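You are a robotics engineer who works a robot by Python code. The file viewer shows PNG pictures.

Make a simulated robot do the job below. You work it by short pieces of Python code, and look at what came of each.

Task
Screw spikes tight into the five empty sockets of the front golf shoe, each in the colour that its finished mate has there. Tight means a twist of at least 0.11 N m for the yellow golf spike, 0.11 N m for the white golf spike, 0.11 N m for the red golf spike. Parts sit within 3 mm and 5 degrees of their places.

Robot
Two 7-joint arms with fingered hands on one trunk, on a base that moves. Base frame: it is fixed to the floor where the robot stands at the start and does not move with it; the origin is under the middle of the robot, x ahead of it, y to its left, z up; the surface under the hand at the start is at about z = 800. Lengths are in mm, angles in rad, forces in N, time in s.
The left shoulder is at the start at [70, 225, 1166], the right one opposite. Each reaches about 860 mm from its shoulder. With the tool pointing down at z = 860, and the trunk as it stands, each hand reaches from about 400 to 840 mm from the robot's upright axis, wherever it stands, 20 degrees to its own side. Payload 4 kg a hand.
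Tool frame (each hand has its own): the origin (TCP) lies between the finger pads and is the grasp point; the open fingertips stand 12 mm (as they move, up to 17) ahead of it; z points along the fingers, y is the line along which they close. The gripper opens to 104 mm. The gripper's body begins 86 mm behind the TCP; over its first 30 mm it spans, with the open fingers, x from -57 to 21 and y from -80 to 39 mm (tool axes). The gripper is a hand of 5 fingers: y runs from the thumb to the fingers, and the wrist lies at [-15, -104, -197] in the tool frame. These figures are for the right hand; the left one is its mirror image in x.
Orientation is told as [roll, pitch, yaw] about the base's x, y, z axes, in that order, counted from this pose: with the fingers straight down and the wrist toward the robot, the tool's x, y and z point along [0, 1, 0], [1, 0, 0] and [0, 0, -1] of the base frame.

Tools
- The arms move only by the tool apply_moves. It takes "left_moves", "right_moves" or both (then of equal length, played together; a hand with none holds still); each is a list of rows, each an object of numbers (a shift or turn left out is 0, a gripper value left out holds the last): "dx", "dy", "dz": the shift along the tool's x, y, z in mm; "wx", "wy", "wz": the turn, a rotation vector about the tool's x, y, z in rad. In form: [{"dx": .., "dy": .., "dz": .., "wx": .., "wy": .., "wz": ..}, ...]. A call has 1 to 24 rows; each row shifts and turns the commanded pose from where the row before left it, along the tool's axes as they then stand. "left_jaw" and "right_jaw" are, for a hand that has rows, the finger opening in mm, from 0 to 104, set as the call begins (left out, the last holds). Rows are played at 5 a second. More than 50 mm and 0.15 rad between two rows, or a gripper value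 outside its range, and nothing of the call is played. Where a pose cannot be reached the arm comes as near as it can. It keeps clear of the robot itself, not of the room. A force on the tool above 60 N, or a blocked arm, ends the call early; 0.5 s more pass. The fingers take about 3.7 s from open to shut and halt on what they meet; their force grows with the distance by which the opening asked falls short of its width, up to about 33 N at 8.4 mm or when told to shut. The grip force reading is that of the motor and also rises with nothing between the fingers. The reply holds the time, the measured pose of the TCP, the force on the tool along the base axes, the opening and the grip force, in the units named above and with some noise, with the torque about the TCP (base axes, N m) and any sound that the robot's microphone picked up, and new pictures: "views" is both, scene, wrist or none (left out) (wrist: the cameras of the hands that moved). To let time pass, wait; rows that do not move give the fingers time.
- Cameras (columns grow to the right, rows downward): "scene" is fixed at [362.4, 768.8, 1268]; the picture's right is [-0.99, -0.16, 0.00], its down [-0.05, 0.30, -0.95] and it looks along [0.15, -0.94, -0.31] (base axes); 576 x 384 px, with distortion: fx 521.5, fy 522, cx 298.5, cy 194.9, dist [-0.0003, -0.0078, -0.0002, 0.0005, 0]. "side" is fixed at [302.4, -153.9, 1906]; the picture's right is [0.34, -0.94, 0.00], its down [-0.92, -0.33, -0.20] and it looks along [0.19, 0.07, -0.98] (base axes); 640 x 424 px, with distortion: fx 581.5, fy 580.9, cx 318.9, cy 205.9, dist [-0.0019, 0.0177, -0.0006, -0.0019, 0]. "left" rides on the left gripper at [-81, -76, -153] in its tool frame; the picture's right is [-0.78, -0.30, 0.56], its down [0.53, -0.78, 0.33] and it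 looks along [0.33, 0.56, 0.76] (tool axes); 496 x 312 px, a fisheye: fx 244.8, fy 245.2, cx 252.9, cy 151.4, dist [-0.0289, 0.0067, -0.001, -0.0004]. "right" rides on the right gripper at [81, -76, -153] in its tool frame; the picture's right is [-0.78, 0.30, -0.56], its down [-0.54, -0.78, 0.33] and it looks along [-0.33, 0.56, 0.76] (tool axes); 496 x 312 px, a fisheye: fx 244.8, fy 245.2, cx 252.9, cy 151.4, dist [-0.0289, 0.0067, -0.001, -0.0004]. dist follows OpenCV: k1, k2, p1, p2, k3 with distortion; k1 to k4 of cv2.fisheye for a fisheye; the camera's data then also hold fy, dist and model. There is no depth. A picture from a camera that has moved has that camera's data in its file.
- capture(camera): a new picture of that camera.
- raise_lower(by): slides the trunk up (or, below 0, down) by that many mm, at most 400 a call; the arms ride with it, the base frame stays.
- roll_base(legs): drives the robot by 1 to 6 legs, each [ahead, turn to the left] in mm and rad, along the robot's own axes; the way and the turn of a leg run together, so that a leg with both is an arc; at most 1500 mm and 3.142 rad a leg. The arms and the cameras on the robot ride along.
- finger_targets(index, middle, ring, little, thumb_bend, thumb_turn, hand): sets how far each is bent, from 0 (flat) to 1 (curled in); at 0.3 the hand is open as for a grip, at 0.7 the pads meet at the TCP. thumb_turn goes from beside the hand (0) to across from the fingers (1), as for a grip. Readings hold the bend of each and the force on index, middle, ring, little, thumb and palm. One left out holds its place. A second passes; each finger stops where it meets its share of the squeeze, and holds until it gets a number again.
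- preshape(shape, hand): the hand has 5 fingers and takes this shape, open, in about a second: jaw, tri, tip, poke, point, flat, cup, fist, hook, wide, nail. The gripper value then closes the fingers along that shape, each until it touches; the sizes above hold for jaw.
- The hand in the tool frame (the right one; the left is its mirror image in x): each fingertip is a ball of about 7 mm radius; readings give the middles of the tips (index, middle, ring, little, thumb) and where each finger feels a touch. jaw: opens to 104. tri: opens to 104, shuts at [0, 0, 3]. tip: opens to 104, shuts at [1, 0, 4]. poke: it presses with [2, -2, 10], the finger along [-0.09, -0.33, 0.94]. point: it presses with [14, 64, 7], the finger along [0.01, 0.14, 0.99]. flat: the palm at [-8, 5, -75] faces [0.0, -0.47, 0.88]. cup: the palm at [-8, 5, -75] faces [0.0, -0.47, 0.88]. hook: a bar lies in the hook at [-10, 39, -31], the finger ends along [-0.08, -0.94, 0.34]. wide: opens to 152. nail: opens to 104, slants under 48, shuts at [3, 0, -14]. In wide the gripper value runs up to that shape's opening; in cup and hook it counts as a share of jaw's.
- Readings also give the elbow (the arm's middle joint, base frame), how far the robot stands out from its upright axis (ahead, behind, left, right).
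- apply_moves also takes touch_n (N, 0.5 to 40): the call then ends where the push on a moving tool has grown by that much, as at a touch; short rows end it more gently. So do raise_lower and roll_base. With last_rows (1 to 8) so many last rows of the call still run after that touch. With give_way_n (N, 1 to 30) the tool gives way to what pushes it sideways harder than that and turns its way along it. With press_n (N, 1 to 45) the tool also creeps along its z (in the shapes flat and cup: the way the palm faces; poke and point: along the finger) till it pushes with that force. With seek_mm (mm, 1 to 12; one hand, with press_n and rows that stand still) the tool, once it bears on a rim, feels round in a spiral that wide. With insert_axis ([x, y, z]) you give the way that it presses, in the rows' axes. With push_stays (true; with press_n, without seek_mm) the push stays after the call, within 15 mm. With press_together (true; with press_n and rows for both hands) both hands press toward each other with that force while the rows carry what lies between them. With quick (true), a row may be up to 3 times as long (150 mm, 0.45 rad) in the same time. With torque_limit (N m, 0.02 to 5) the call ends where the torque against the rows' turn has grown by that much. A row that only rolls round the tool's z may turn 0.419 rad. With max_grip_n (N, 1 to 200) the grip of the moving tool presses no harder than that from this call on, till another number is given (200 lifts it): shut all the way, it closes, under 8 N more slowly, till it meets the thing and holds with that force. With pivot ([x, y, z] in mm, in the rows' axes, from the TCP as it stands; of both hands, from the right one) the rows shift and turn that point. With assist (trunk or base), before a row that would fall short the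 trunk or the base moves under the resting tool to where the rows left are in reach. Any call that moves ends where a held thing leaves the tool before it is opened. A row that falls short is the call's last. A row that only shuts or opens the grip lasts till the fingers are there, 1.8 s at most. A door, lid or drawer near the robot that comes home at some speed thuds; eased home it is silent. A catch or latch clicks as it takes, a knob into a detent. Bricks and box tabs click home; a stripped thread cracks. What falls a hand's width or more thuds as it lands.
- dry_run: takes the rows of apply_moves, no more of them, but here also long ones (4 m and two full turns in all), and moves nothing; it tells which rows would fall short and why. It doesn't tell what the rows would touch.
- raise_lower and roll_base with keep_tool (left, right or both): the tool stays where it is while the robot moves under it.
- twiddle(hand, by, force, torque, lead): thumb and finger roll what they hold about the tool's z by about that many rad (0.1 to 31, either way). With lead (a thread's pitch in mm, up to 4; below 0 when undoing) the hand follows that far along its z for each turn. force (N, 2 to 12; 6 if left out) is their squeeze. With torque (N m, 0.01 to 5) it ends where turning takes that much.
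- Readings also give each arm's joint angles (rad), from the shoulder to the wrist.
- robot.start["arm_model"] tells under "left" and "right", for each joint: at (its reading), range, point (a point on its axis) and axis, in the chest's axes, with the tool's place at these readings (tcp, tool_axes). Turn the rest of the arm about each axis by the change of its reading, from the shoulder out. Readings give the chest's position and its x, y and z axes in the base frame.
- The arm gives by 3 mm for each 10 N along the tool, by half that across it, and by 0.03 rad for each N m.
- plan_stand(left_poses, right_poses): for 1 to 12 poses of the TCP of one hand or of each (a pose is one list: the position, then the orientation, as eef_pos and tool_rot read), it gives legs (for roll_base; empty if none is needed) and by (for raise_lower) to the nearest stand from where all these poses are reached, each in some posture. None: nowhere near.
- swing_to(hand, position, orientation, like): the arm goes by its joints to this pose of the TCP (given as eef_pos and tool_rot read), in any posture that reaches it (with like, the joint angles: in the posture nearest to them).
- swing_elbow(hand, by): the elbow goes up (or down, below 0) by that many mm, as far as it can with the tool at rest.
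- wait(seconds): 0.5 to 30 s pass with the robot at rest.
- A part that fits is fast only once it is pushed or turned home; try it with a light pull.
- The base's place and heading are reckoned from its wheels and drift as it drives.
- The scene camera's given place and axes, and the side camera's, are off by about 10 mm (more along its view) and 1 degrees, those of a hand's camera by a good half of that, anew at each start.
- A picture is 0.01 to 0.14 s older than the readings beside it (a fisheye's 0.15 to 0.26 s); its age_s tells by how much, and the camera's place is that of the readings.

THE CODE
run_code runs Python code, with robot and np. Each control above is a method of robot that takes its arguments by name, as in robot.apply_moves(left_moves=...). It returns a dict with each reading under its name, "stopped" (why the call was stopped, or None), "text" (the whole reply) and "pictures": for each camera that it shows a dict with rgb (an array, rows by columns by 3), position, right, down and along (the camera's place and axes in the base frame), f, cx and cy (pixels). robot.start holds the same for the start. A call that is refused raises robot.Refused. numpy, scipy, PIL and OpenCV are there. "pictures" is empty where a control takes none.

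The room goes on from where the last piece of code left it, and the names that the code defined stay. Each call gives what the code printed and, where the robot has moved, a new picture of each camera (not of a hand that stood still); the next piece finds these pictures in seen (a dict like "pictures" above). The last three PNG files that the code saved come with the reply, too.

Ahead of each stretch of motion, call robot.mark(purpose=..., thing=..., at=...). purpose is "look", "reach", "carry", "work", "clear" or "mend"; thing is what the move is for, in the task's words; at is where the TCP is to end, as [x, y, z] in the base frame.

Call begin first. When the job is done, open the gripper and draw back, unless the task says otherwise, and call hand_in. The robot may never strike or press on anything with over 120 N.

Request:
begin()

```text
The code runs in /workdir/runs/start0.
clock: 0.0
left_eef_pos: [556.8, 226.8, 1193.0]
left_tool_rot: [0.0, 0.0, -0.001]
left_force: [0.5, 0.9, 0.3]
left_wrist_torque: [-0.05, 0.01, 0.02]
left_gripper_width: 103.5
left_gripper_force: 0.0
left_shape: jaw
left_bend: [0.3, 0.3, 0.3, 0.3, 0.3, 0.97]
left_finger forces: [0.0, 0.0, 0.0, 0.0, 0.0, 0.0]
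left_fingertips: [[-5.4, 57.2, 3.5], [11.2, 59.1, 3.8], [27.9, 60.5, -0.6], [43.5, 57.0, -19.0], [0.1, -58.9, 2.4]]
left_joint angles: [1.471, 0.637, -0.654, 1.74, 1.012, -2.011, 0.698]
left_elbow: [342.7, 411.0, 1156.0]
right_eef_pos: [580.6, -205.9, 1228.0]
right_tool_rot: [0.0, 0.0, 0.001]
right_force: [-0.8, 0.2, 0.2]
right_wrist_torque: [-0.01, -0.01, 0.0]
right_gripper_width: 103.4
right_gripper_force: 0.2
right_shape: jaw
right_bend: [0.3, 0.3, 0.3, 0.3, 0.3, 0.97]
right_finger forces: [0.1, 0.0, 0.0, 0.0, 0.1, 0.0]
right_fingertips: [[5.9, 57.4, 2.4], [-10.2, 59.1, 4.1], [-27.3, 59.0, 0.0], [-42.8, 57.1, -18.8], [0.3, -58.4, 2.1]]
right_joint angles: [1.742, 0.648, -0.97, 1.564, -1.962, 1.847, -2.393]
right_elbow: [339.6, -413.4, 1225.4]
trunk travel left (down, up): [-661.0, 279.0]
robot x, y, heading: [-1.1, -1.7, -0.001]
stands out: [657.0, 270.0, 492.0, 492.0]
chest position: [1.0, 0.3, 1165.3]
chest axes: [[1.0, 0.0, -0.0002], [0.0, 1.0, 0.0], [0.0002, 0.0, 1.0]]
at 0 s; pictures: scene, right, left, side
```

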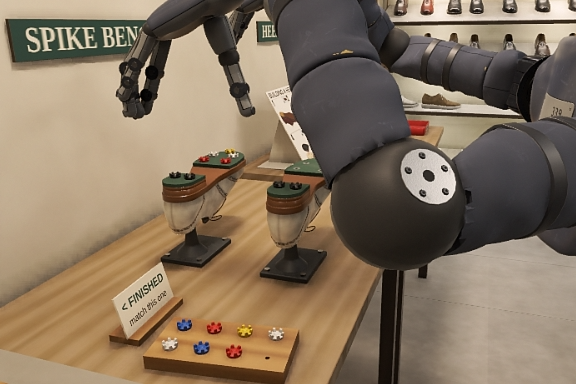

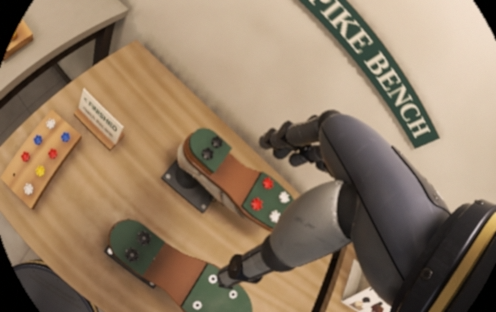

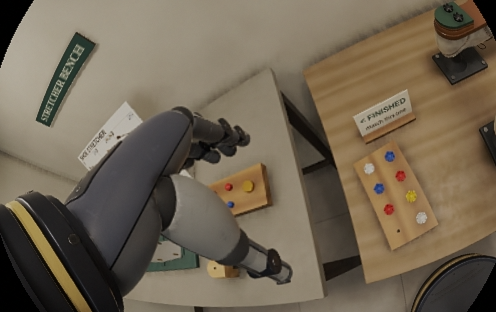

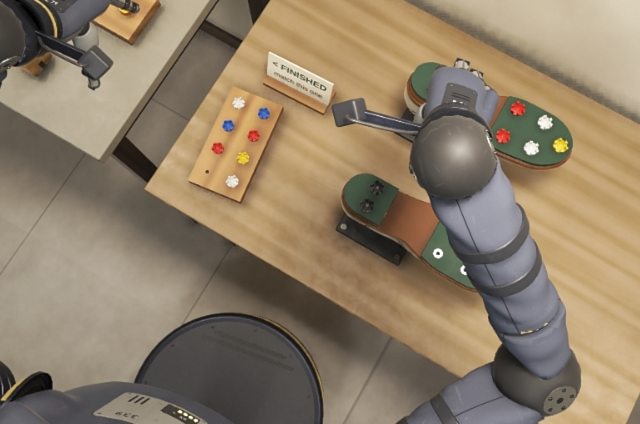

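```python
import cv2, json
from PIL import Image
S=robot.start
print(S.keys())
for k,p in S['pictures'].items():
    print(k,{a:(b if a!='rgb' else b.shape) for a,b in p.items()})
print(S['arm_model'])
def save(p,name,box=None,s=3):
    im=p['rgb'] if isinstance(p,dict) else p
    if box: im=im[box[1]:box[3],box[0]:box[2]]
    im=cv2.resize(im,None,fx=s,fy=s,interpolation=cv2.INTER_CUBIC)
    Image.fromarray(im).save(name)
save(S['pictures']['side'],'a.png',None,2.5)
save(S['pictures']['scene'],'b.png',(90,120,400,384),4)
save(S['pictures']['right'],'c.png',(0,60,330,312),4)
```

```text
dict_keys(['stopped', 'text', 'clock', 'left_eef_pos', 'left_tool_rot', 'left_force', 'left_wrist_torque', 'left_gripper_width', 'left_gripper_force', 'left_shape', 'left_bend', 'left_finger forces', 'left_fingertips', 'left_joint angles', 'left_elbow', 'right_eef_pos', 'right_tool_rot', 'right_force', 'right_wrist_torque', 'right_gripper_width', 'right_gripper_force', 'right_shape', 'right_bend', 'right_finger forces', 'right_fingertips', 'right_joint angles', 'right_elbow', 'trunk travel left (down, up)', 'robot x, y, heading', 'stands out', 'chest position', 'chest axes', 'pictures', 'arm_model'])
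scene {'position': array([ 362.4,  768.8, 1268. ]), 'right': array([-0.9877, -0.1562,  0.    ]), 'down': array([-0.0479,  0.3026, -0.9519]), 'along': array([ 0.1487, -0.9402, -0.3063]), 'f': 521.5, 'cx': 298.5, 'cy': 194.9, 'fy': 522.0, 'dist': array([-0.0003, -0.0078, -0.0002,  0.0005,  0.    ]), 'model': 'radial', 'age_s': 0.124, 'rgb': (384, 576, 3)}
right {'position': array([ 505.5, -123.9, 1380.3]), 'right': array([ 0.2971, -0.7768,  0.5552]), 'down': array([-0.7769, -0.5347, -0.3323]), 'along': array([ 0.5551, -0.3327, -0.7624]), 'f': 244.8, 'cx': 252.9, 'cy': 151.4, 'fy': 245.2, 'dist': array([-0.0289,  0.0067, -0.001 , -0.0004]), 'model': 'fisheye', 'age_s': 0.227, 'rgb': (312, 496, 3)}
left {'position': array([ 480.3,  146.7, 1345.2]), 'right': array([-0.2963, -0.7763, -0.5565]), 'down': array([-0.7776,  0.5343, -0.3315]), 'along': array([ 0.5546,  0.3346, -0.7619]), 'f': 244.8, 'cx': 252.9, 'cy': 151.4, 'fy': 245.2, 'dist': array([-0.0289,  0.0067, -0.001 , -0.0004]), 'model': 'fisheye', 'age_s': 0.216, 'rgb': (312, 496, 3)}
side {'position': array([ 302.4, -153.9, 1906. ]), 'right': array([ 0.3377, -0.9412,  0.    ]), 'down': array([-0.9214, -0.3306, -0.2044]), 'along': array([ 0.1923,  0.069 , -0.9789]), 'f': 581.5, 'cx': 318.9, 'cy': 205.9, 'fy': 580.9, 'dist': array([-0.0019,  0.0177, -0.0006, -0.0019,  0.    ]), 'model': 'radial', 'age_s': 0.129, 'rgb': (424, 640, 3)}
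{'left': {'at': [1.47219, 0.63705, -0.65415, 1.73974, 1.01177, -2.0101, 0.69883], 'range': [[-1.15192, 2.96706], [-0.40143, 2.56563], [-2.56563, 2.56563], [0.03491, 2.51327], [-2.86234, 2.86234], [-2.00713, 2.00713], [-3.00197, 3.00197]], 'point': [[69.8, 155.0, 0.1], [69.8, 225.0, 0.1], [149.0, 283.9, -7.7], [342.5, 411.5, -10.9], [389.3, 363.8, 65.1], [451.9, 241.1, 224.6], [485.1, 241.1, 180.7]], 'axis': [[0.0, -1.0, 0.0], [0.0983, 0.0, 0.9952], [-0.8, -0.5948, 0.079], [0.4099, -0.6379, -0.652], [-0.2974, 0.5823, -0.7567], [-0.5136, -0.7656, -0.3873], [-0.602, -0.0001, 0.7985]], 'slides': [False, False, False, False, False, False, False], 'tcp': [556.4, 226.1, 27.4], 'tool_axes': [[-0.0001, 1.0, 0.0], [1.0, 0.0001, 0.0002], [0.0002, 0.0, -1.0]]}, 'right': {'at': [1.74166, 0.64699, -0.97023, 1.56451, -1.96123, 1.84691, -2.39354], 'range': [[-1.15192, 2.96706], [-0.40143, 2.56563], [-2.56563, 2.56563], [0.03491, 2.51327], [-2.86234, 2.86234], [-2.00713, 2.00713], [-3.00197, 3.00197]], 'point': [[69.8, -155.0, 0.1], [69.8, -225.0, 0.1], [147.6, -284.7, 13.5], [337.1, -410.7, 57.7], [392.3, -358.0, 124.1], [476.4, -220.0, 259.5], [509.5, -220.0, 215.5]], 'axis': [[0.0, -1.0, 0.0], [0.1702, 0.0, -0.9854], [0.7863, -0.6027, 0.1358], [-0.476, -0.4509, 0.755], [0.3988, 0.6545, 0.6423], [-0.5437, 0.7328, -0.4092], [0.6018, 0.0005, -0.7987]], 'slides': [False, False, False, False, False, False, False], 'tcp': [580.8, -204.9, 62.2], 'tool_axes': [[-0.0007, 1.0, 0.0002], [1.0, 0.0007, 0.0], [0.0, 0.0002, -1.0]]}}
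at 0 s; pictures: a.png, b.png, c.png
```

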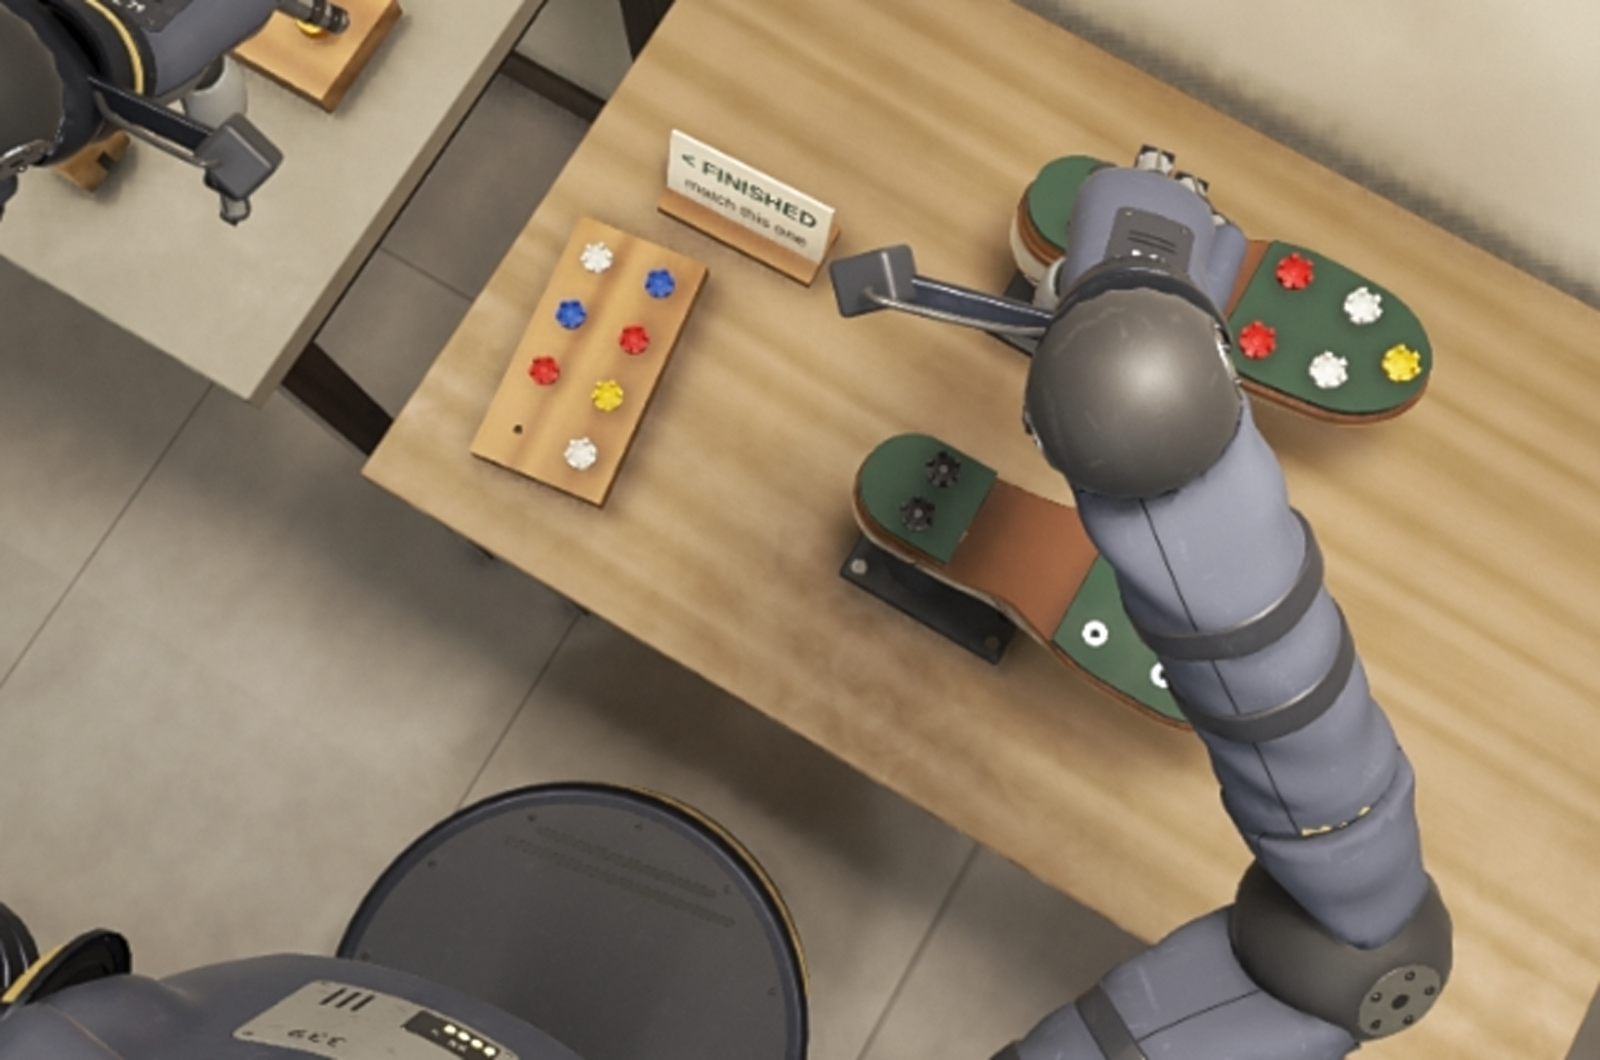

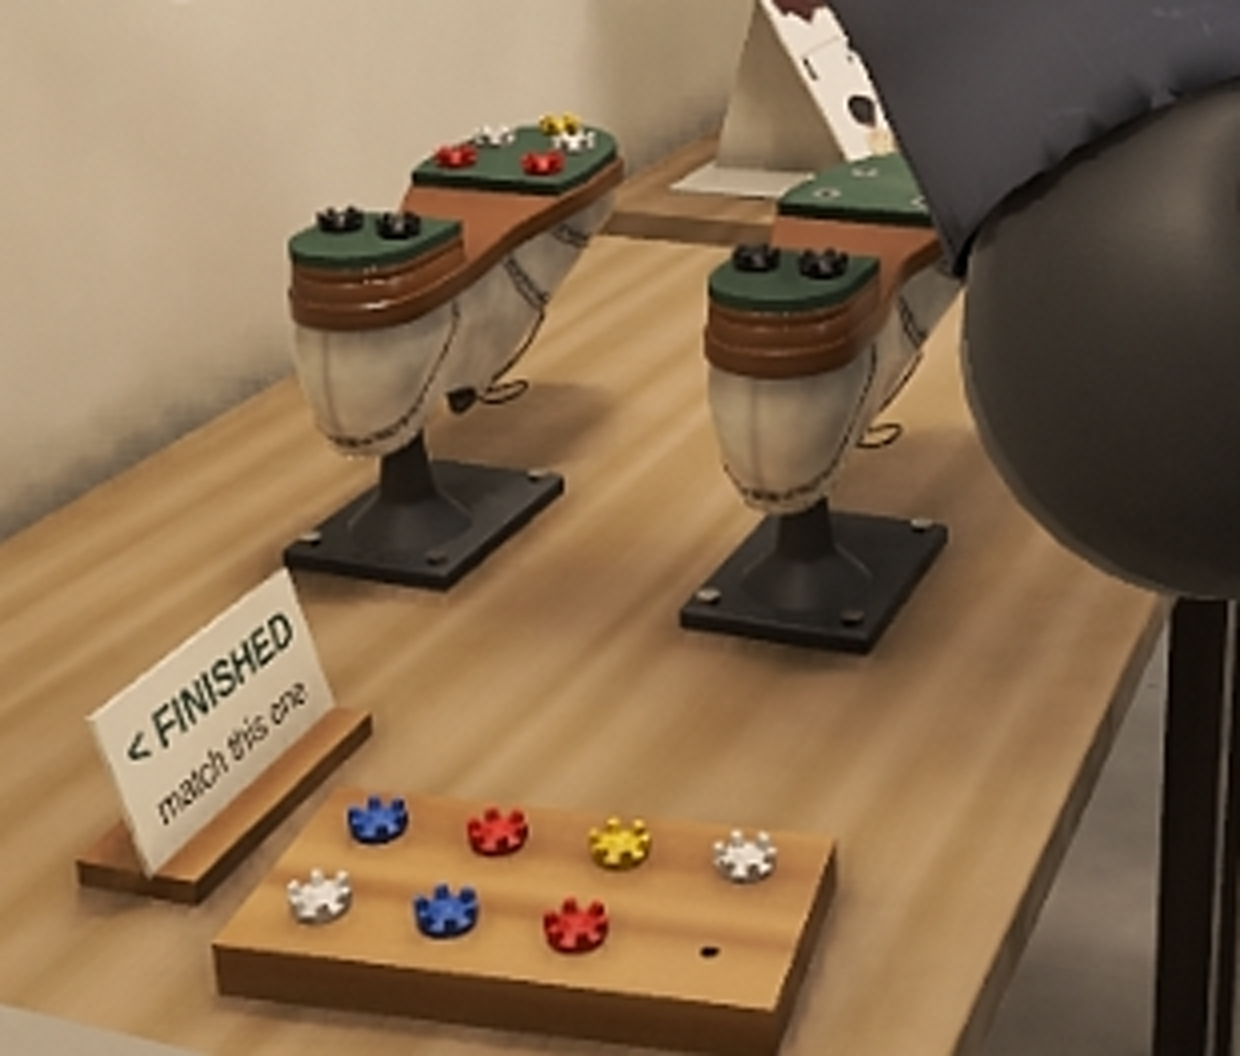

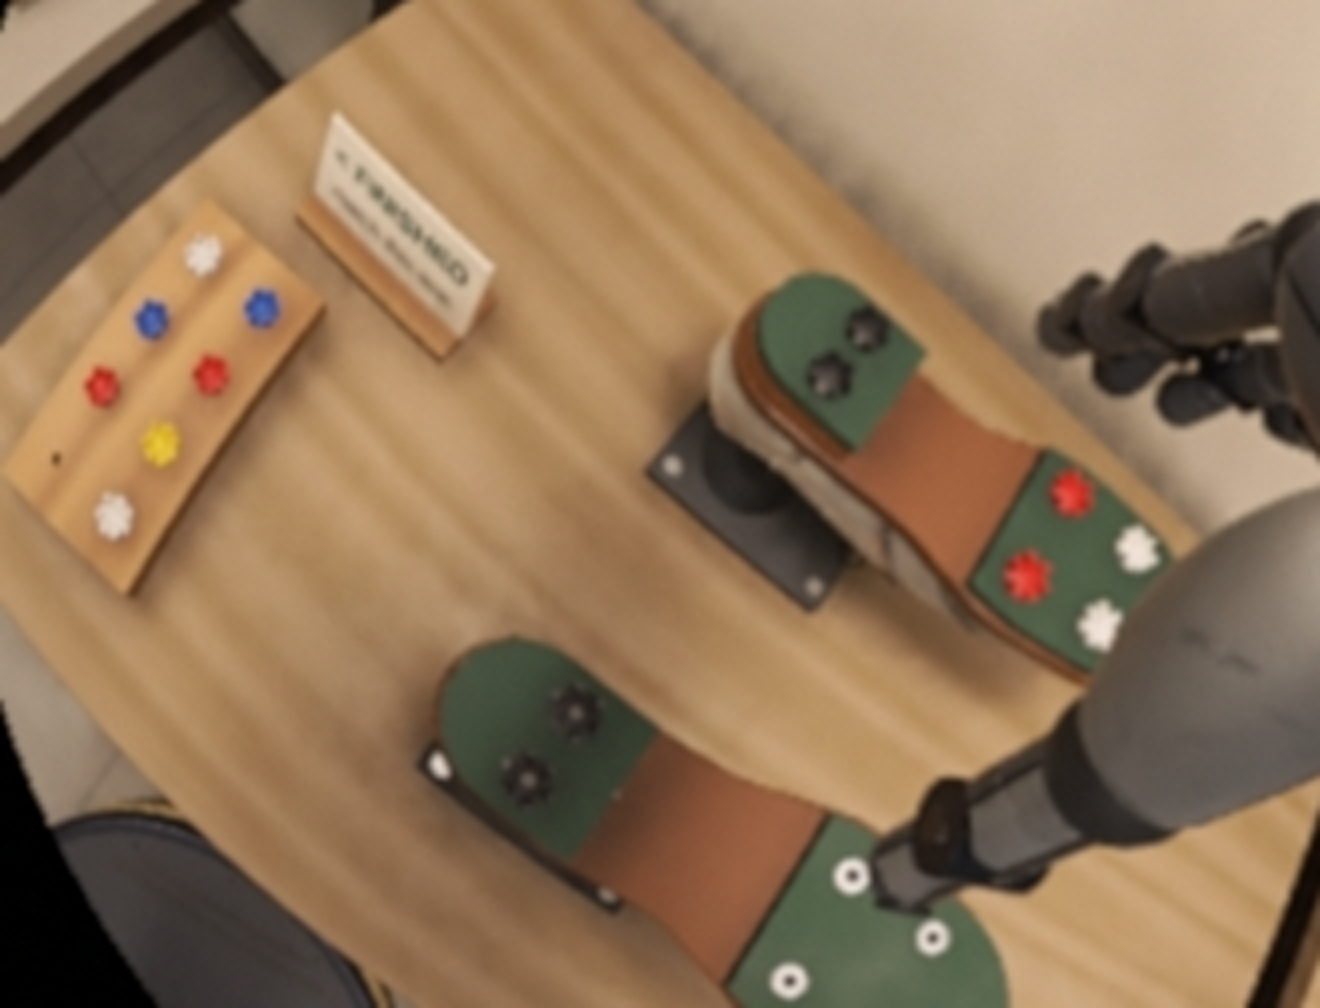

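```python
from scipy.spatial.transform import Rotation as Rot
from scipy.optimize import least_squares
np.set_printoptions(precision=3,suppress=True,linewidth=160)
def Kof(p): return np.array([[p['f'],0,p['cx']],[0,p['fy'],p['cy']],[0,0,1.]])
def Rc(p):
    M=np.array([p['right'],p['down'],p['along']]).T
    u,_,v=np.linalg.svd(M); return u@v
def ray_c(p,uv):
    uv=np.array(uv,float).reshape(-1,1,2)
    if p['model']=='fisheye': n=cv2.fisheye.undistortPoints(uv,Kof(p),np.array(p['dist']))
    else: n=cv2.undistortPoints(uv,Kof(p),np.array(p['dist']))
    d=np.c_[n.reshape(-1,2),np.ones(len(n))]; return (d/np.linalg.norm(d,axis=1)[:,None])
def ray(p,uv): return np.array(p['position']),(Rc(p)@ray_c(p,uv)[0])
def proj_c(p,X):
    X=np.array(X,float).reshape(-1,1,3)
    if p['model']=='fisheye': uv,_=cv2.fisheye.projectPoints(X,np.zeros(3),np.zeros(3),Kof(p),np.array(p['dist']))
    else: uv,_=cv2.projectPoints(X,np.zeros(3),np.zeros(3),Kof(p),np.array(p['dist']))
    return uv.reshape(-1,2)
def proj(p,X): return proj_c(p,(np.array(X,float).reshape(-1,3)-p['position'])@Rc(p))
def tri(obs):
    A=np.zeros((3,3));b=np.zeros(3);rs=[ray(p,uv) for p,uv in obs]
    for o,d in rs:
        M=np.eye(3)-np.outer(d,d);A+=M;b+=M@o
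    X=np.linalg.solve(A,b)
    return X,[np.linalg.norm(np.cross(X-o,d)) for o,d in rs]
def onz(p,uv,z):
    o,d=ray(p,uv);return o+d*(z-o[2])/d[2]
def avgcap(cam,n=6):
    ps=[robot.capture(camera=cam)['pictures'][cam] for i in range(n)]
    p=dict(ps[-1]);p['rgb']=np.mean([q['rgb'] for q in ps],0).round().astype(np.uint8)
    for k in('position','right','down','along'): p[k]=np.mean([q[k] for q in ps],0)
    return p
r=robot.capture(camera='right');print(r.keys(), r['text'])
P0=S['pictures']
f=lambda u,v,s,ox=0,oy=0:((u+.5)/s-.5+ox,(v+.5)/s-.5+oy)
sd=dict(W1=(596,257),B1=(660,284),B2=(571,314),R1=(634,340),R2=(544,371),Y=(607,396),W2=(580,453),hole=(518,429),mRf=(1295,271),mRn=(1257,340),mWf=(1363,305),mWn=(1329,370),mY=(1402,364),Kf=(943,469),Kn=(918,514),sRn=(1095,633))
sc=dict(W1=(320,897),B1=(378,821),B2=(446,912),R1=(497,833),R2=(575,927),Y=(619,844),W2=(745,858),hole=(709,951),mRf=(456,157),mRn=(543,163),mWf=(493,135),mWn=(573,140),mY=(559,125),Kf=(757,258),Kn=(824,264),sRn=(918,202),sRf=(826,193),sWf=(865,172))
rr=dict(W1=(203,255),B1=(262,309),B2=(152,319),R1=(211,375),R2=(102,386),Y=(160,444),W2=(114,516),hole=(57,459),mRf=(1071,494),mRn=(1027,577),mWf=(1137,549),mWn=(1101,625),Kf=(576,712),Kn=(527,779),sRn=(789,981),sRf=(851,876),sWf=(932,938))
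OBS={}
for k in rr:
    o=[]
    if k in sd:o.append(('side',f(*sd[k],2.5)))
    if k in sc:o.append(('scene',f(*sc[k],4,90,120)))
    o.append(('right',f(*rr[k],4,0,60)))
    OBS[k]=o
    print(k,*tri([(P0[c],uv) for c,uv in o]))
save(P0['left'],'a.png',(330,0,496,290),4)
```

```text
dict_keys(['stopped', 'text', 'taken', 'pictures']) taken
W1 [653.42  140.895 822.356] [np.float64(4.779440872779967), np.float64(1.1635609520459766), np.float64(5.920286414954547)]
B1 [650.775  86.094 820.897] [np.float64(3.9083157234958503), np.float64(2.192687290688322), np.float64(6.066691502829296)]
B2 [603.301 142.587 822.512] [np.float64(4.001243662516676), np.float64(2.088355472608557), np.float64(6.063449193298646)]
R1 [600.563  88.476 822.091] [np.float64(3.7283892820078184), np.float64(2.8283512414264167), np.float64(6.4942049885961906)]
R2 [553.167 144.963 823.322] [np.float64(3.5810024930065776), np.float64(2.884354825860653), np.float64(6.398982438117372)]
Y [550.344  91.314 824.34 ] [np.float64(3.899536076817378), np.float64(3.347035378417352), np.float64(7.160934828607858)]
W2 [500.649  93.573 825.031] [np.float64(4.36006879157665), np.float64(3.2883233512042467), np.float64(7.471623824165975)]
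hole [503.149 146.825 820.461] [np.float64(4.224417436921504), np.float64(3.2277483004579377), np.float64(7.318600383431909)]
mRf [ 756.195 -351.934  978.685] [np.float64(4.066520948892058), np.float64(4.58835781746549), np.float64(7.620533263411602)]
mRn [ 700.149 -340.976  980.331] [np.float64(4.005332326103996), np.float64(5.451650388954354), np.float64(8.0868849085361)]
mWf [ 748.367 -401.241  980.508] [np.float64(3.909315499131443), np.float64(6.030362038591409), np.float64(8.334141669119646)]
mWn [ 696.138 -391.136  982.174] [np.float64(3.5552207232855477), np.float64(6.0441778053780215), np.float64(7.907175776486562)]
Kf [ 543.737 -170.896  982.3  ] [np.float64(3.654989309242916), np.float64(5.254351985437698), np.float64(7.8868707915007)]
Kn [ 509.773 -164.608  983.114] [np.float64(3.0424303070637535), np.float64(5.734912133817446), np.float64(7.8070879641427515)]
sRn [ 476.809 -296.534  981.191] [np.float64(3.0415722528548006), np.float64(9.909742524829834), np.float64(10.275996422400063)]
sRf [ 530.866 -312.46   977.644] [np.float64(7.663875738423926), np.float64(7.663875738423919)]
sWf [ 516.313 -361.051  978.116] [np.float64(7.902376363578165), np.float64(7.902376363578089)]
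at 0 s; pictures: a.png
```

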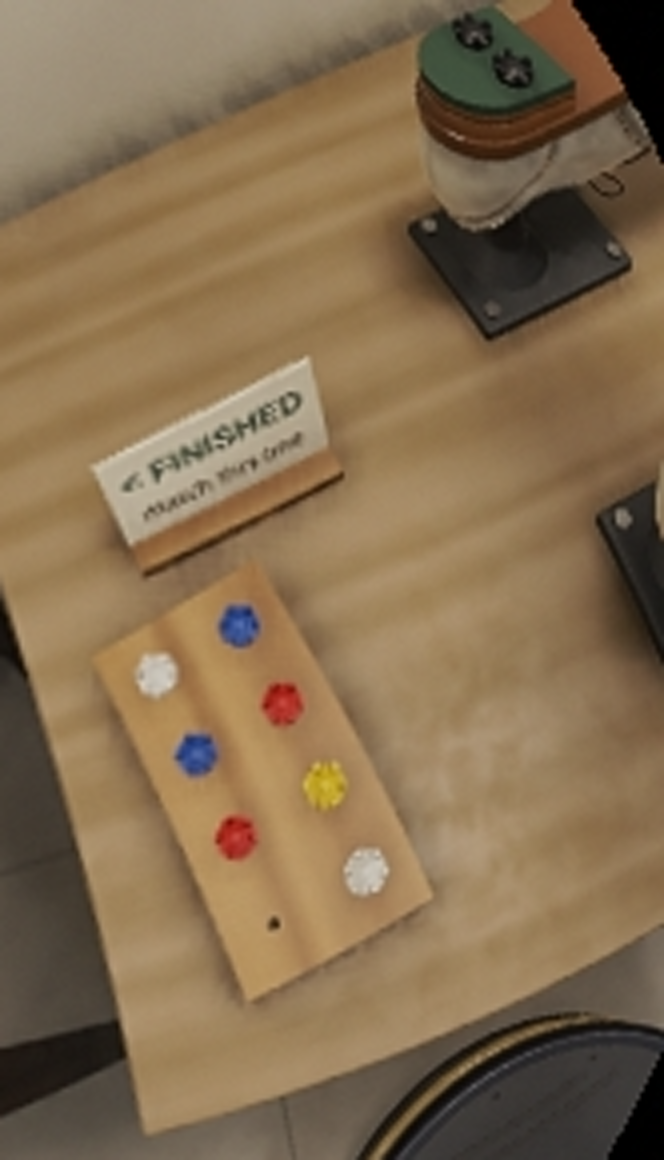

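```python
A0={c:avgcap(c,8) for c in('scene','side','right','left')}
save(A0['scene'],'a.png',(150,305,300,375),10)
save(A0['scene'],'b.png',(155,140,325,205),9)
save(A0['right'],'c.png',(190,90,400,312),5)
for c in A0: print(c,A0[c]['position'],A0[c]['along'])
```

```text
scene [ 362.4  768.8 1268. ] [ 0.149 -0.94  -0.306]
side [ 302.4 -153.9 1906. ] [ 0.192  0.069 -0.979]
right [ 505.5 -123.9 1380.3] [ 0.555 -0.333 -0.762]
left [ 480.3  146.7 1345.2] [ 0.555  0.335 -0.762]
at 0 s; pictures: a.png, b.png, c.png
```

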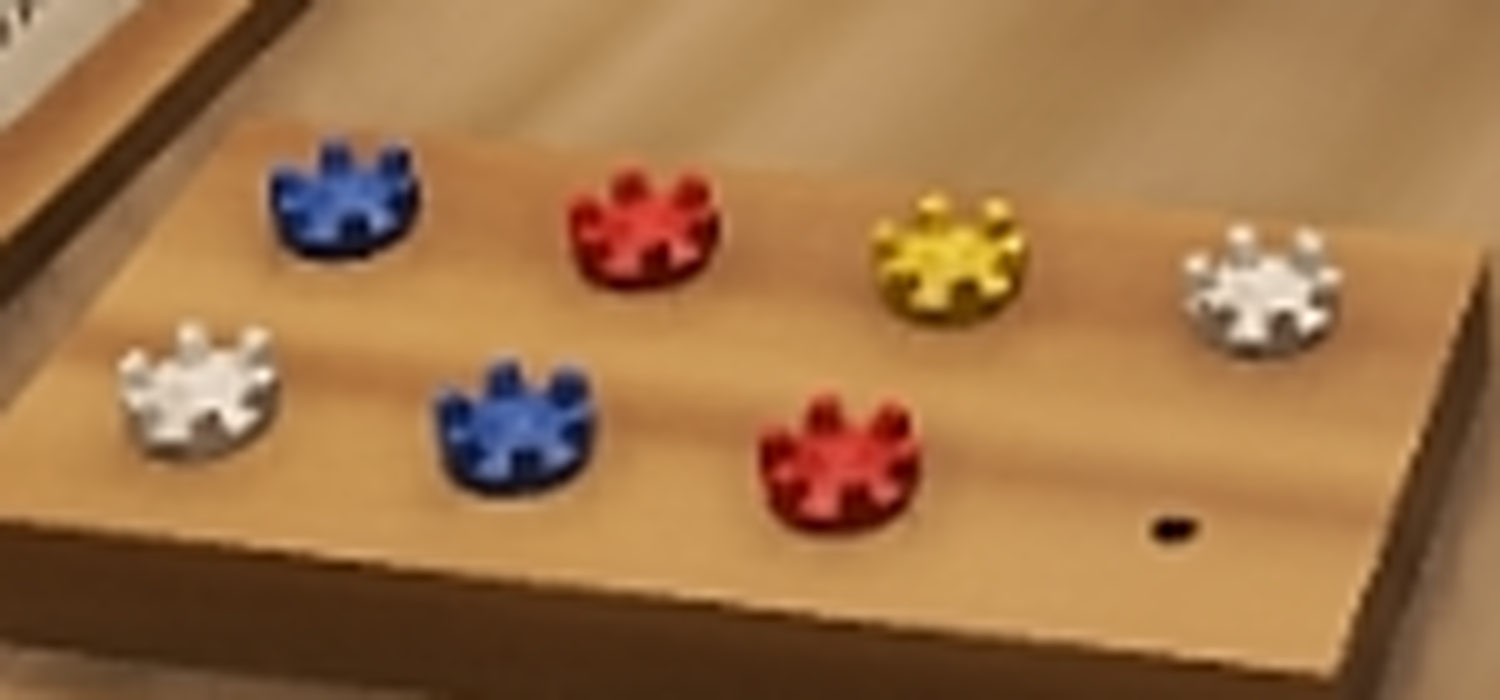

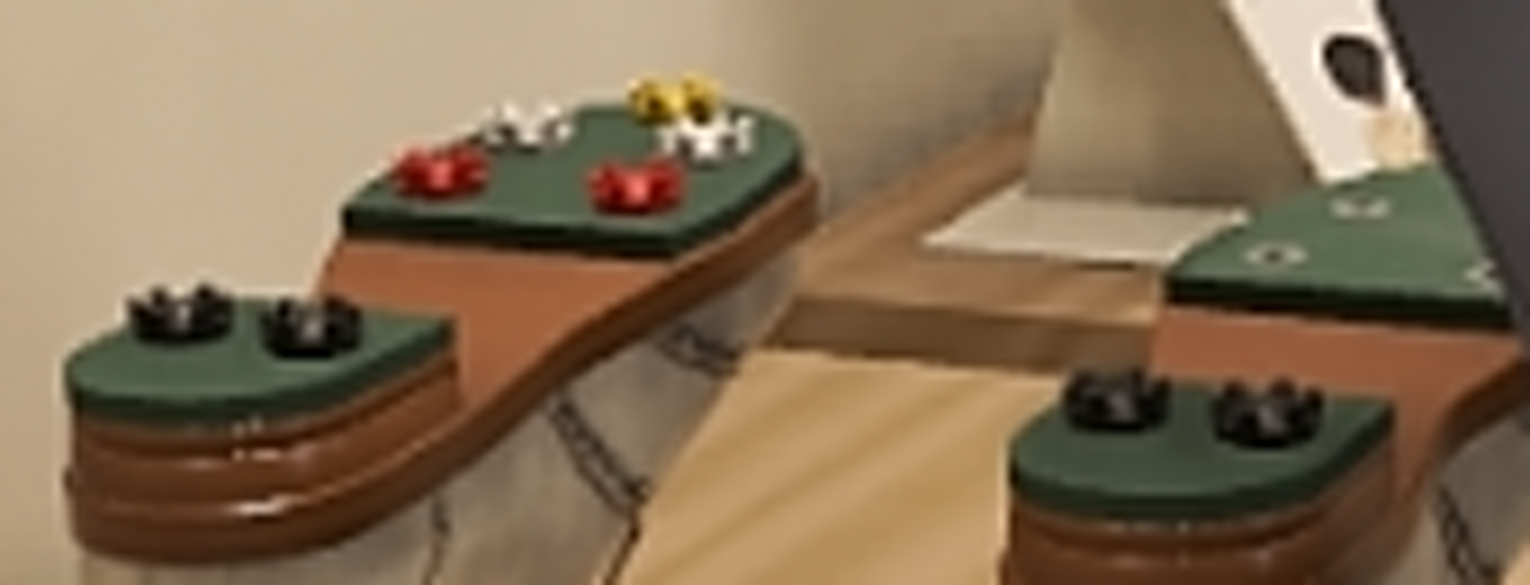

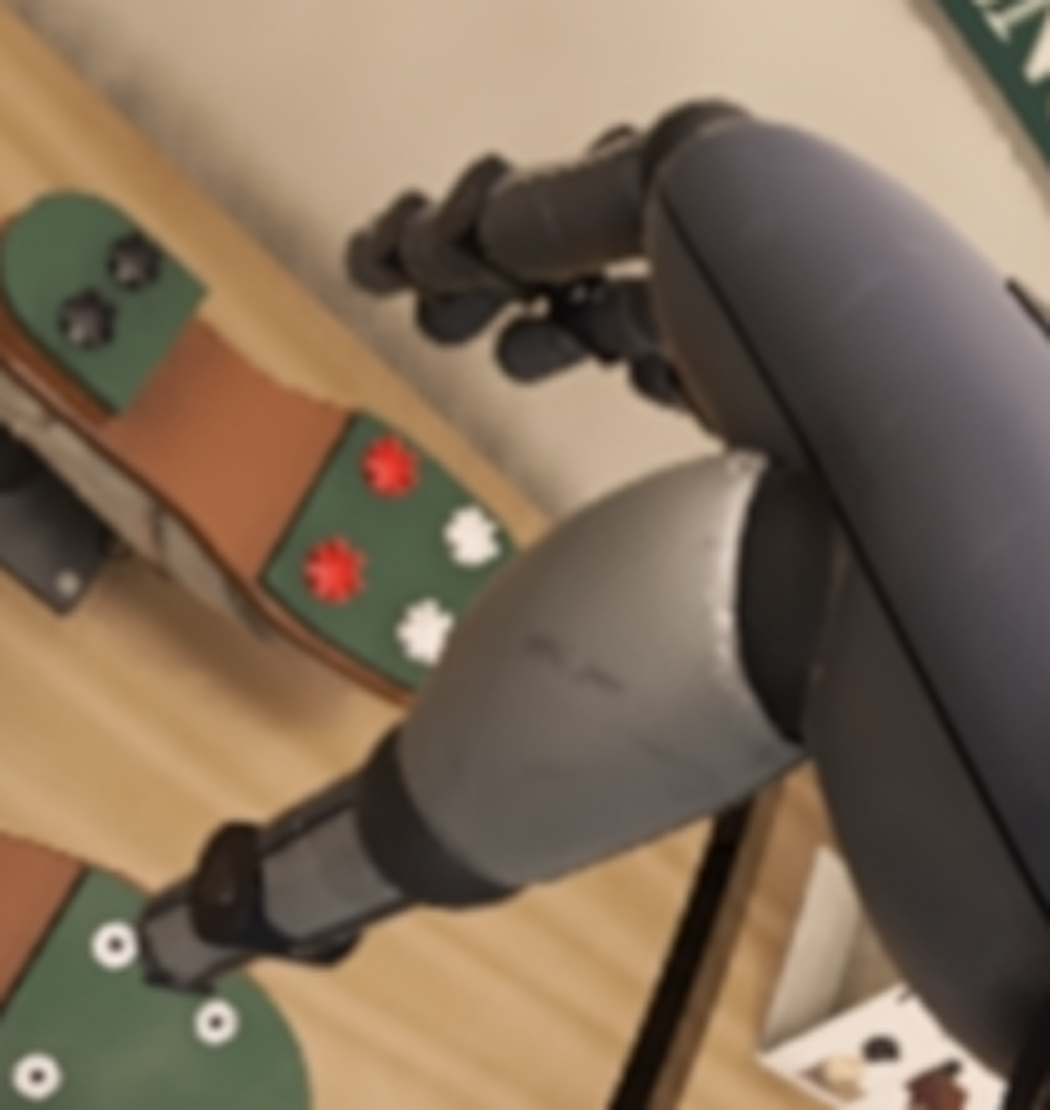

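```python
R0=np.array([[0,1,0],[1,0,0],[0,0,-1.]]).T
def Rof(rpy): return Rot.from_euler('xyz',rpy).as_matrix()@R0
def Ryaw(y): return Rof([0,0,y])
def rpyof(R): return Rot.from_matrix(R@R0.T).as_euler('xyz')
def rows_of(poses,p,R):
    rows=[]
    for q,Q in poses:
        d=R.T@(np.array(q)-p); w=Rot.from_matrix(R.T@Q).as_rotvec()
        rows.append(dict(zip(('dx','dy','dz','wx','wy','wz'),map(float,np.r_[d,w]))))
        p,R=np.array(q,float),Q
    return rows
p=np.array(S['right_eef_pos']);R=Rof(S['right_tool_rot'])
for yaw in(-0.05,0.5):
  for tgt in([553,145,826],[653,141,826],[500,93,826]):
    poses=[([570,-50,1060],Ryaw(yaw/2)),([tgt[0],tgt[1],880],Ryaw(yaw)),(tgt,Ryaw(yaw)),([tgt[0],tgt[1],880],Ryaw(yaw)),([540,-50,1030],Ryaw(yaw/2)),([477,-297,1020],Ryaw(-.05)),([477,-297,984],Ryaw(-.05)),([470,-400,984],Ryaw(-.05))]
    r=robot.dry_run(right_moves=rows_of(poses,p,R));print(yaw,tgt,r['text'])
lf=dict(W1=(156,675),B1=(239,625),B2=(196,754),R1=(282,704),R2=(236,837),Y=(324,785),W2=(366,871),hole=(273,923))
for k in lf: OBS[k].append(('left',f(*lf[k],4,330,0)))
cams=['scene','side','right','left'];keys=list(OBS)
X0=np.array([tri([(P0[c],uv) for c,uv in OBS[k]])[0] for k in keys])
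def corr(p,e):
    q=dict(p);Rm=Rc(p);q['position']=p['position']+Rm@e[:3];M=Rm@Rot.from_rotvec(e[3:]).as_matrix()
    q['right'],q['down'],q['along']=M.T;return q
def res(x):
    E=x[:24].reshape(4,6);X=x[24:].reshape(-1,3);out=[]
    C={c:corr(P0[c],E[i]) for i,c in enumerate(cams)}
    for k,Xk in zip(keys,X):
        for c,uv in OBS[k]: out+=list((proj(C[c],Xk)[0]-uv)/0.4)
    for i,s in enumerate((1,1,.55,.55)): out+=list(E[i]/(s*np.array([6,6,10,.01,.01,.01])))
    return np.array(out)
sol=least_squares(res,np.r_[np.zeros(24),X0.ravel()],x_scale='jac')
print(sol.cost,sol.x[:24].reshape(4,6))
for k,X in zip(keys,sol.x[24:].reshape(-1,3)):print(k,X)
```

```text
-0.05 [553, 145, 826] every row is in reach
right fingertips at the last pose, as now bent (base frame): [[529.0, -396.0, 981.0], [529.0, -413.0, 980.0], [528.0, -430.0, 984.0], [525.0, -445.0, 1003.0], [412.0, -396.0, 982.0]]
-0.05 [653, 141, 826] every row is in reach
right fingertips at the last pose, as now bent (base frame): [[529.0, -396.0, 981.0], [529.0, -413.0, 980.0], [528.0, -430.0, 984.0], [525.0, -445.0, 1003.0], [412.0, -396.0, 982.0]]
-0.05 [500, 93, 826] every row is in reach
right fingertips at the last pose, as now bent (base frame): [[529.0, -396.0, 981.0], [529.0, -413.0, 980.0], [528.0, -430.0, 984.0], [525.0, -445.0, 1003.0], [411.0, -396.0, 982.0]]
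0.5 [553, 145, 826] every row is in reach
right fingertips at the last pose, as now bent (base frame): [[529.0, -396.0, 981.0], [529.0, -413.0, 980.0], [528.0, -430.0, 984.0], [525.0, -445.0, 1003.0], [412.0, -396.0, 982.0]]
0.5 [653, 141, 826] every row is in reach
right fingertips at the last pose, as now bent (base frame): [[529.0, -396.0, 981.0], [529.0, -413.0, 980.0], [528.0, -430.0, 984.0], [525.0, -445.0, 1003.0], [412.0, -396.0, 982.0]]
0.5 [500, 93, 826] every row is in reach
right fingertips at the last pose, as now bent (base frame): [[529.0, -396.0, 981.0], [529.0, -413.0, 980.0], [528.0, -430.0, 984.0], [525.0, -445.0, 1003.0], [411.0, -396.0, 982.0]]
11.82646183894957 [[ 0.844 -3.231 -5.499  0.006  0.012  0.001]
 [ 5.669  0.441  0.657 -0.008 -0.002 -0.004]
 [-1.97   0.019 -0.166  0.002  0.004 -0.001]
 [-0.068 -0.429  0.519  0.    -0.001 -0.001]]
W1 [646.657 134.732 828.223]
B1 [643.884  80.345 827.579]
B2 [597.147 136.59  827.814]
R1 [594.119  82.878 828.202]
R2 [547.474 138.952 828.045]
Y [544.545  85.558 829.751]
W2 [494.902  87.828 829.864]
hole [497.774 141.203 824.591]
mRf [ 744.213 -349.368  991.371]
mRn [ 689.438 -339.06   992.436]
mWf [ 736.27  -397.714  993.304]
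mWn [ 685.368 -388.441  994.283]
Kf [ 536.792 -173.348  991.37 ]
Kn [ 503.33  -167.309  991.493]
sRn [ 469.98  -298.017  989.199]
sRf [ 523.233 -307.634  989.571]
sWf [ 508.652 -355.091  990.103]
at 0 s; pictures: scene, side
```

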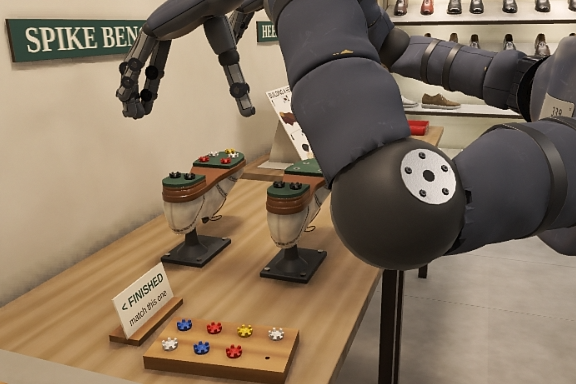

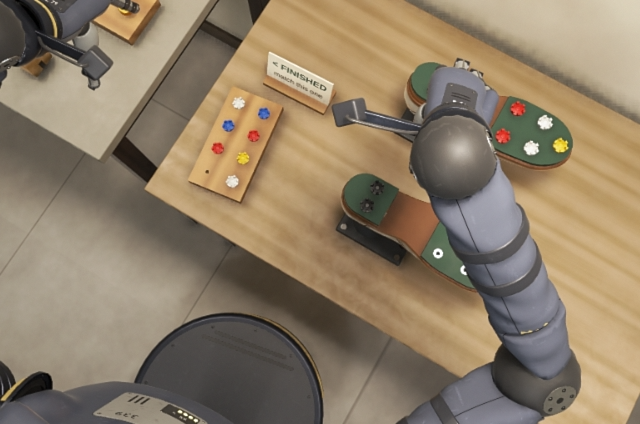

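```python
from scipy.interpolate import CubicSpline, PchipInterpolator
from scipy.spatial.transform import Slerp
am=S['arm_model']['right'];Rch=np.array(S['chest axes']).T
Rt0=Rch@np.array(am['tool_axes']).T;u,_,v=np.linalg.svd(Rt0);Rt0=u@v
pt0=np.array(S['chest position'])+Rch@np.array(am['tcp'])
CAMR=Rt0.T@Rc(P0['right']);CAMP=Rt0.T@(P0['right']['position']-pt0)
print(pt0,CAMP,CAMR.T)
def tool_of(p):
    R=Rc(p)@CAMR.T;return p['position']-R@CAMP,R
def show(r):
    print('t',r['clock'],'stop',r['stopped'],'| pos',r['right_eef_pos'],'rot',r['right_tool_rot'],'F',r['right_force'],'T',r['right_wrist_torque'],'w',r['right_gripper_width'],'gf',r['right_gripper_force'])
    print('   ff',r['right_finger forces'],'tips',r['right_fingertips'],'elb',r['right_elbow'],'chest',r['chest position'])
def path(p,R,vias,Q,step=35):
    pts=np.array([p]+list(vias),float);s=np.r_[0,np.cumsum(np.linalg.norm(np.diff(pts,axis=0),axis=1))]
    c=PchipInterpolator(s,pts) if len(pts)>2 else (lambda t:pts[0]+np.outer(t/s[-1],pts[1]-pts[0]))
    D=c(np.linspace(0,s[-1],400));L=np.r_[0,np.cumsum(np.linalg.norm(np.diff(D,axis=0),axis=1))]
    ang=np.linalg.norm(Rot.from_matrix(R.T@Q).as_rotvec())
    n=int(min(24,max(2,np.ceil(1.35*L[-1]/step),np.ceil(1.35*ang/.12))))
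    t=np.arange(1,n+1)/n;t=.4*t+.6*(3*t*t-2*t**3)
    sl=Slerp([0,1],Rot.from_matrix([R,Q]))
    return [(np.array([np.interp(a*L[-1],L,D[:,i]) for i in range(3)]),sl(min(a,1)).as_matrix()) for a in t]
CMD=[pt0.copy(),Rt0.copy()]
LOG=[]
def go(vias,Q=None,step=35,**kw):
    Q=CMD[1] if Q is None else Q
    r=robot.apply_moves(right_moves=rows_of(path(CMD[0],CMD[1],vias,Q,step),*CMD),**kw)
    CMD[:]=[np.array(vias[-1],float),Q];LOG.append(r);show(r);return r
V={'v0':A0['right']}
def view(name,n=5):
    robot.capture(camera='right')
    V[name]=avgcap('right',n);p,R=tool_of(V[name]);print(name,'tool',p,rpyof(R));return V[name]
robot.mark(purpose='reach',thing='red golf spike',at=[594,83,835])
r=robot.preshape(shape='tip',hand='right');show(r)
YAW=-0.05
r=go([[588,-60,1070]],Ryaw(YAW),right_jaw=36)
import time;time.sleep(.4)
view('v1');A1={c:avgcap(c) for c in('side','scene')}
save(V['v1'],'a.png',None,3);save(A1['side'],'b.png',(320,40,600,340),4)
```

```text
[ 581.812 -204.6   1227.384] [  80.784  -76.287 -152.885] [[-0.777  0.296 -0.555]
 [-0.534 -0.777  0.332]
 [-0.333  0.555  0.762]]
t 0.9 stop None | pos [580.5, -205.8, 1228.0] rot [0.0, 0.0, 0.001] F [0.0, 0.1, -0.1] T [-0.02, -0.02, 0.02] w 103.2 gf 0.1
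   ff [0.1, 0.0, 0.1, 0.0, 0.1, 0.0] tips [[0.3, 57.5, 2.8], [-8.8, -3.4, -42.0], [-24.9, -7.4, -50.6], [-35.6, -8.8, -55.1], [0.3, -58.4, 2.1]] elb [339.6, -413.4, 1225.4] chest [1.0, 0.3, 1165.3]
t 3.4 stop None | pos [586.8, -60.7, 1071.4] rot [0.004, -0.004, -0.046] F [-0.5, 0.5, 0.9] T [-0.03, -0.02, -0.03] w 35.7 gf 0.0
   ff [0.0, 0.0, 0.0, 0.1, 0.0, 0.0] tips [[0.2, 25.2, 4.5], [-9.0, -3.9, -46.9], [-25.6, -7.2, -55.4], [-37.7, -8.2, -62.0], [0.1, -25.9, 2.7]] elb [378.7, -347.1, 1169.5] chest [0.9, 0.2, 1165.2]
v1 tool [ 587.667  -59.664 1071.397] [ 0.002 -0.005 -0.046]
at 3 s; pictures: scene, right, side, a.png, b.png
```

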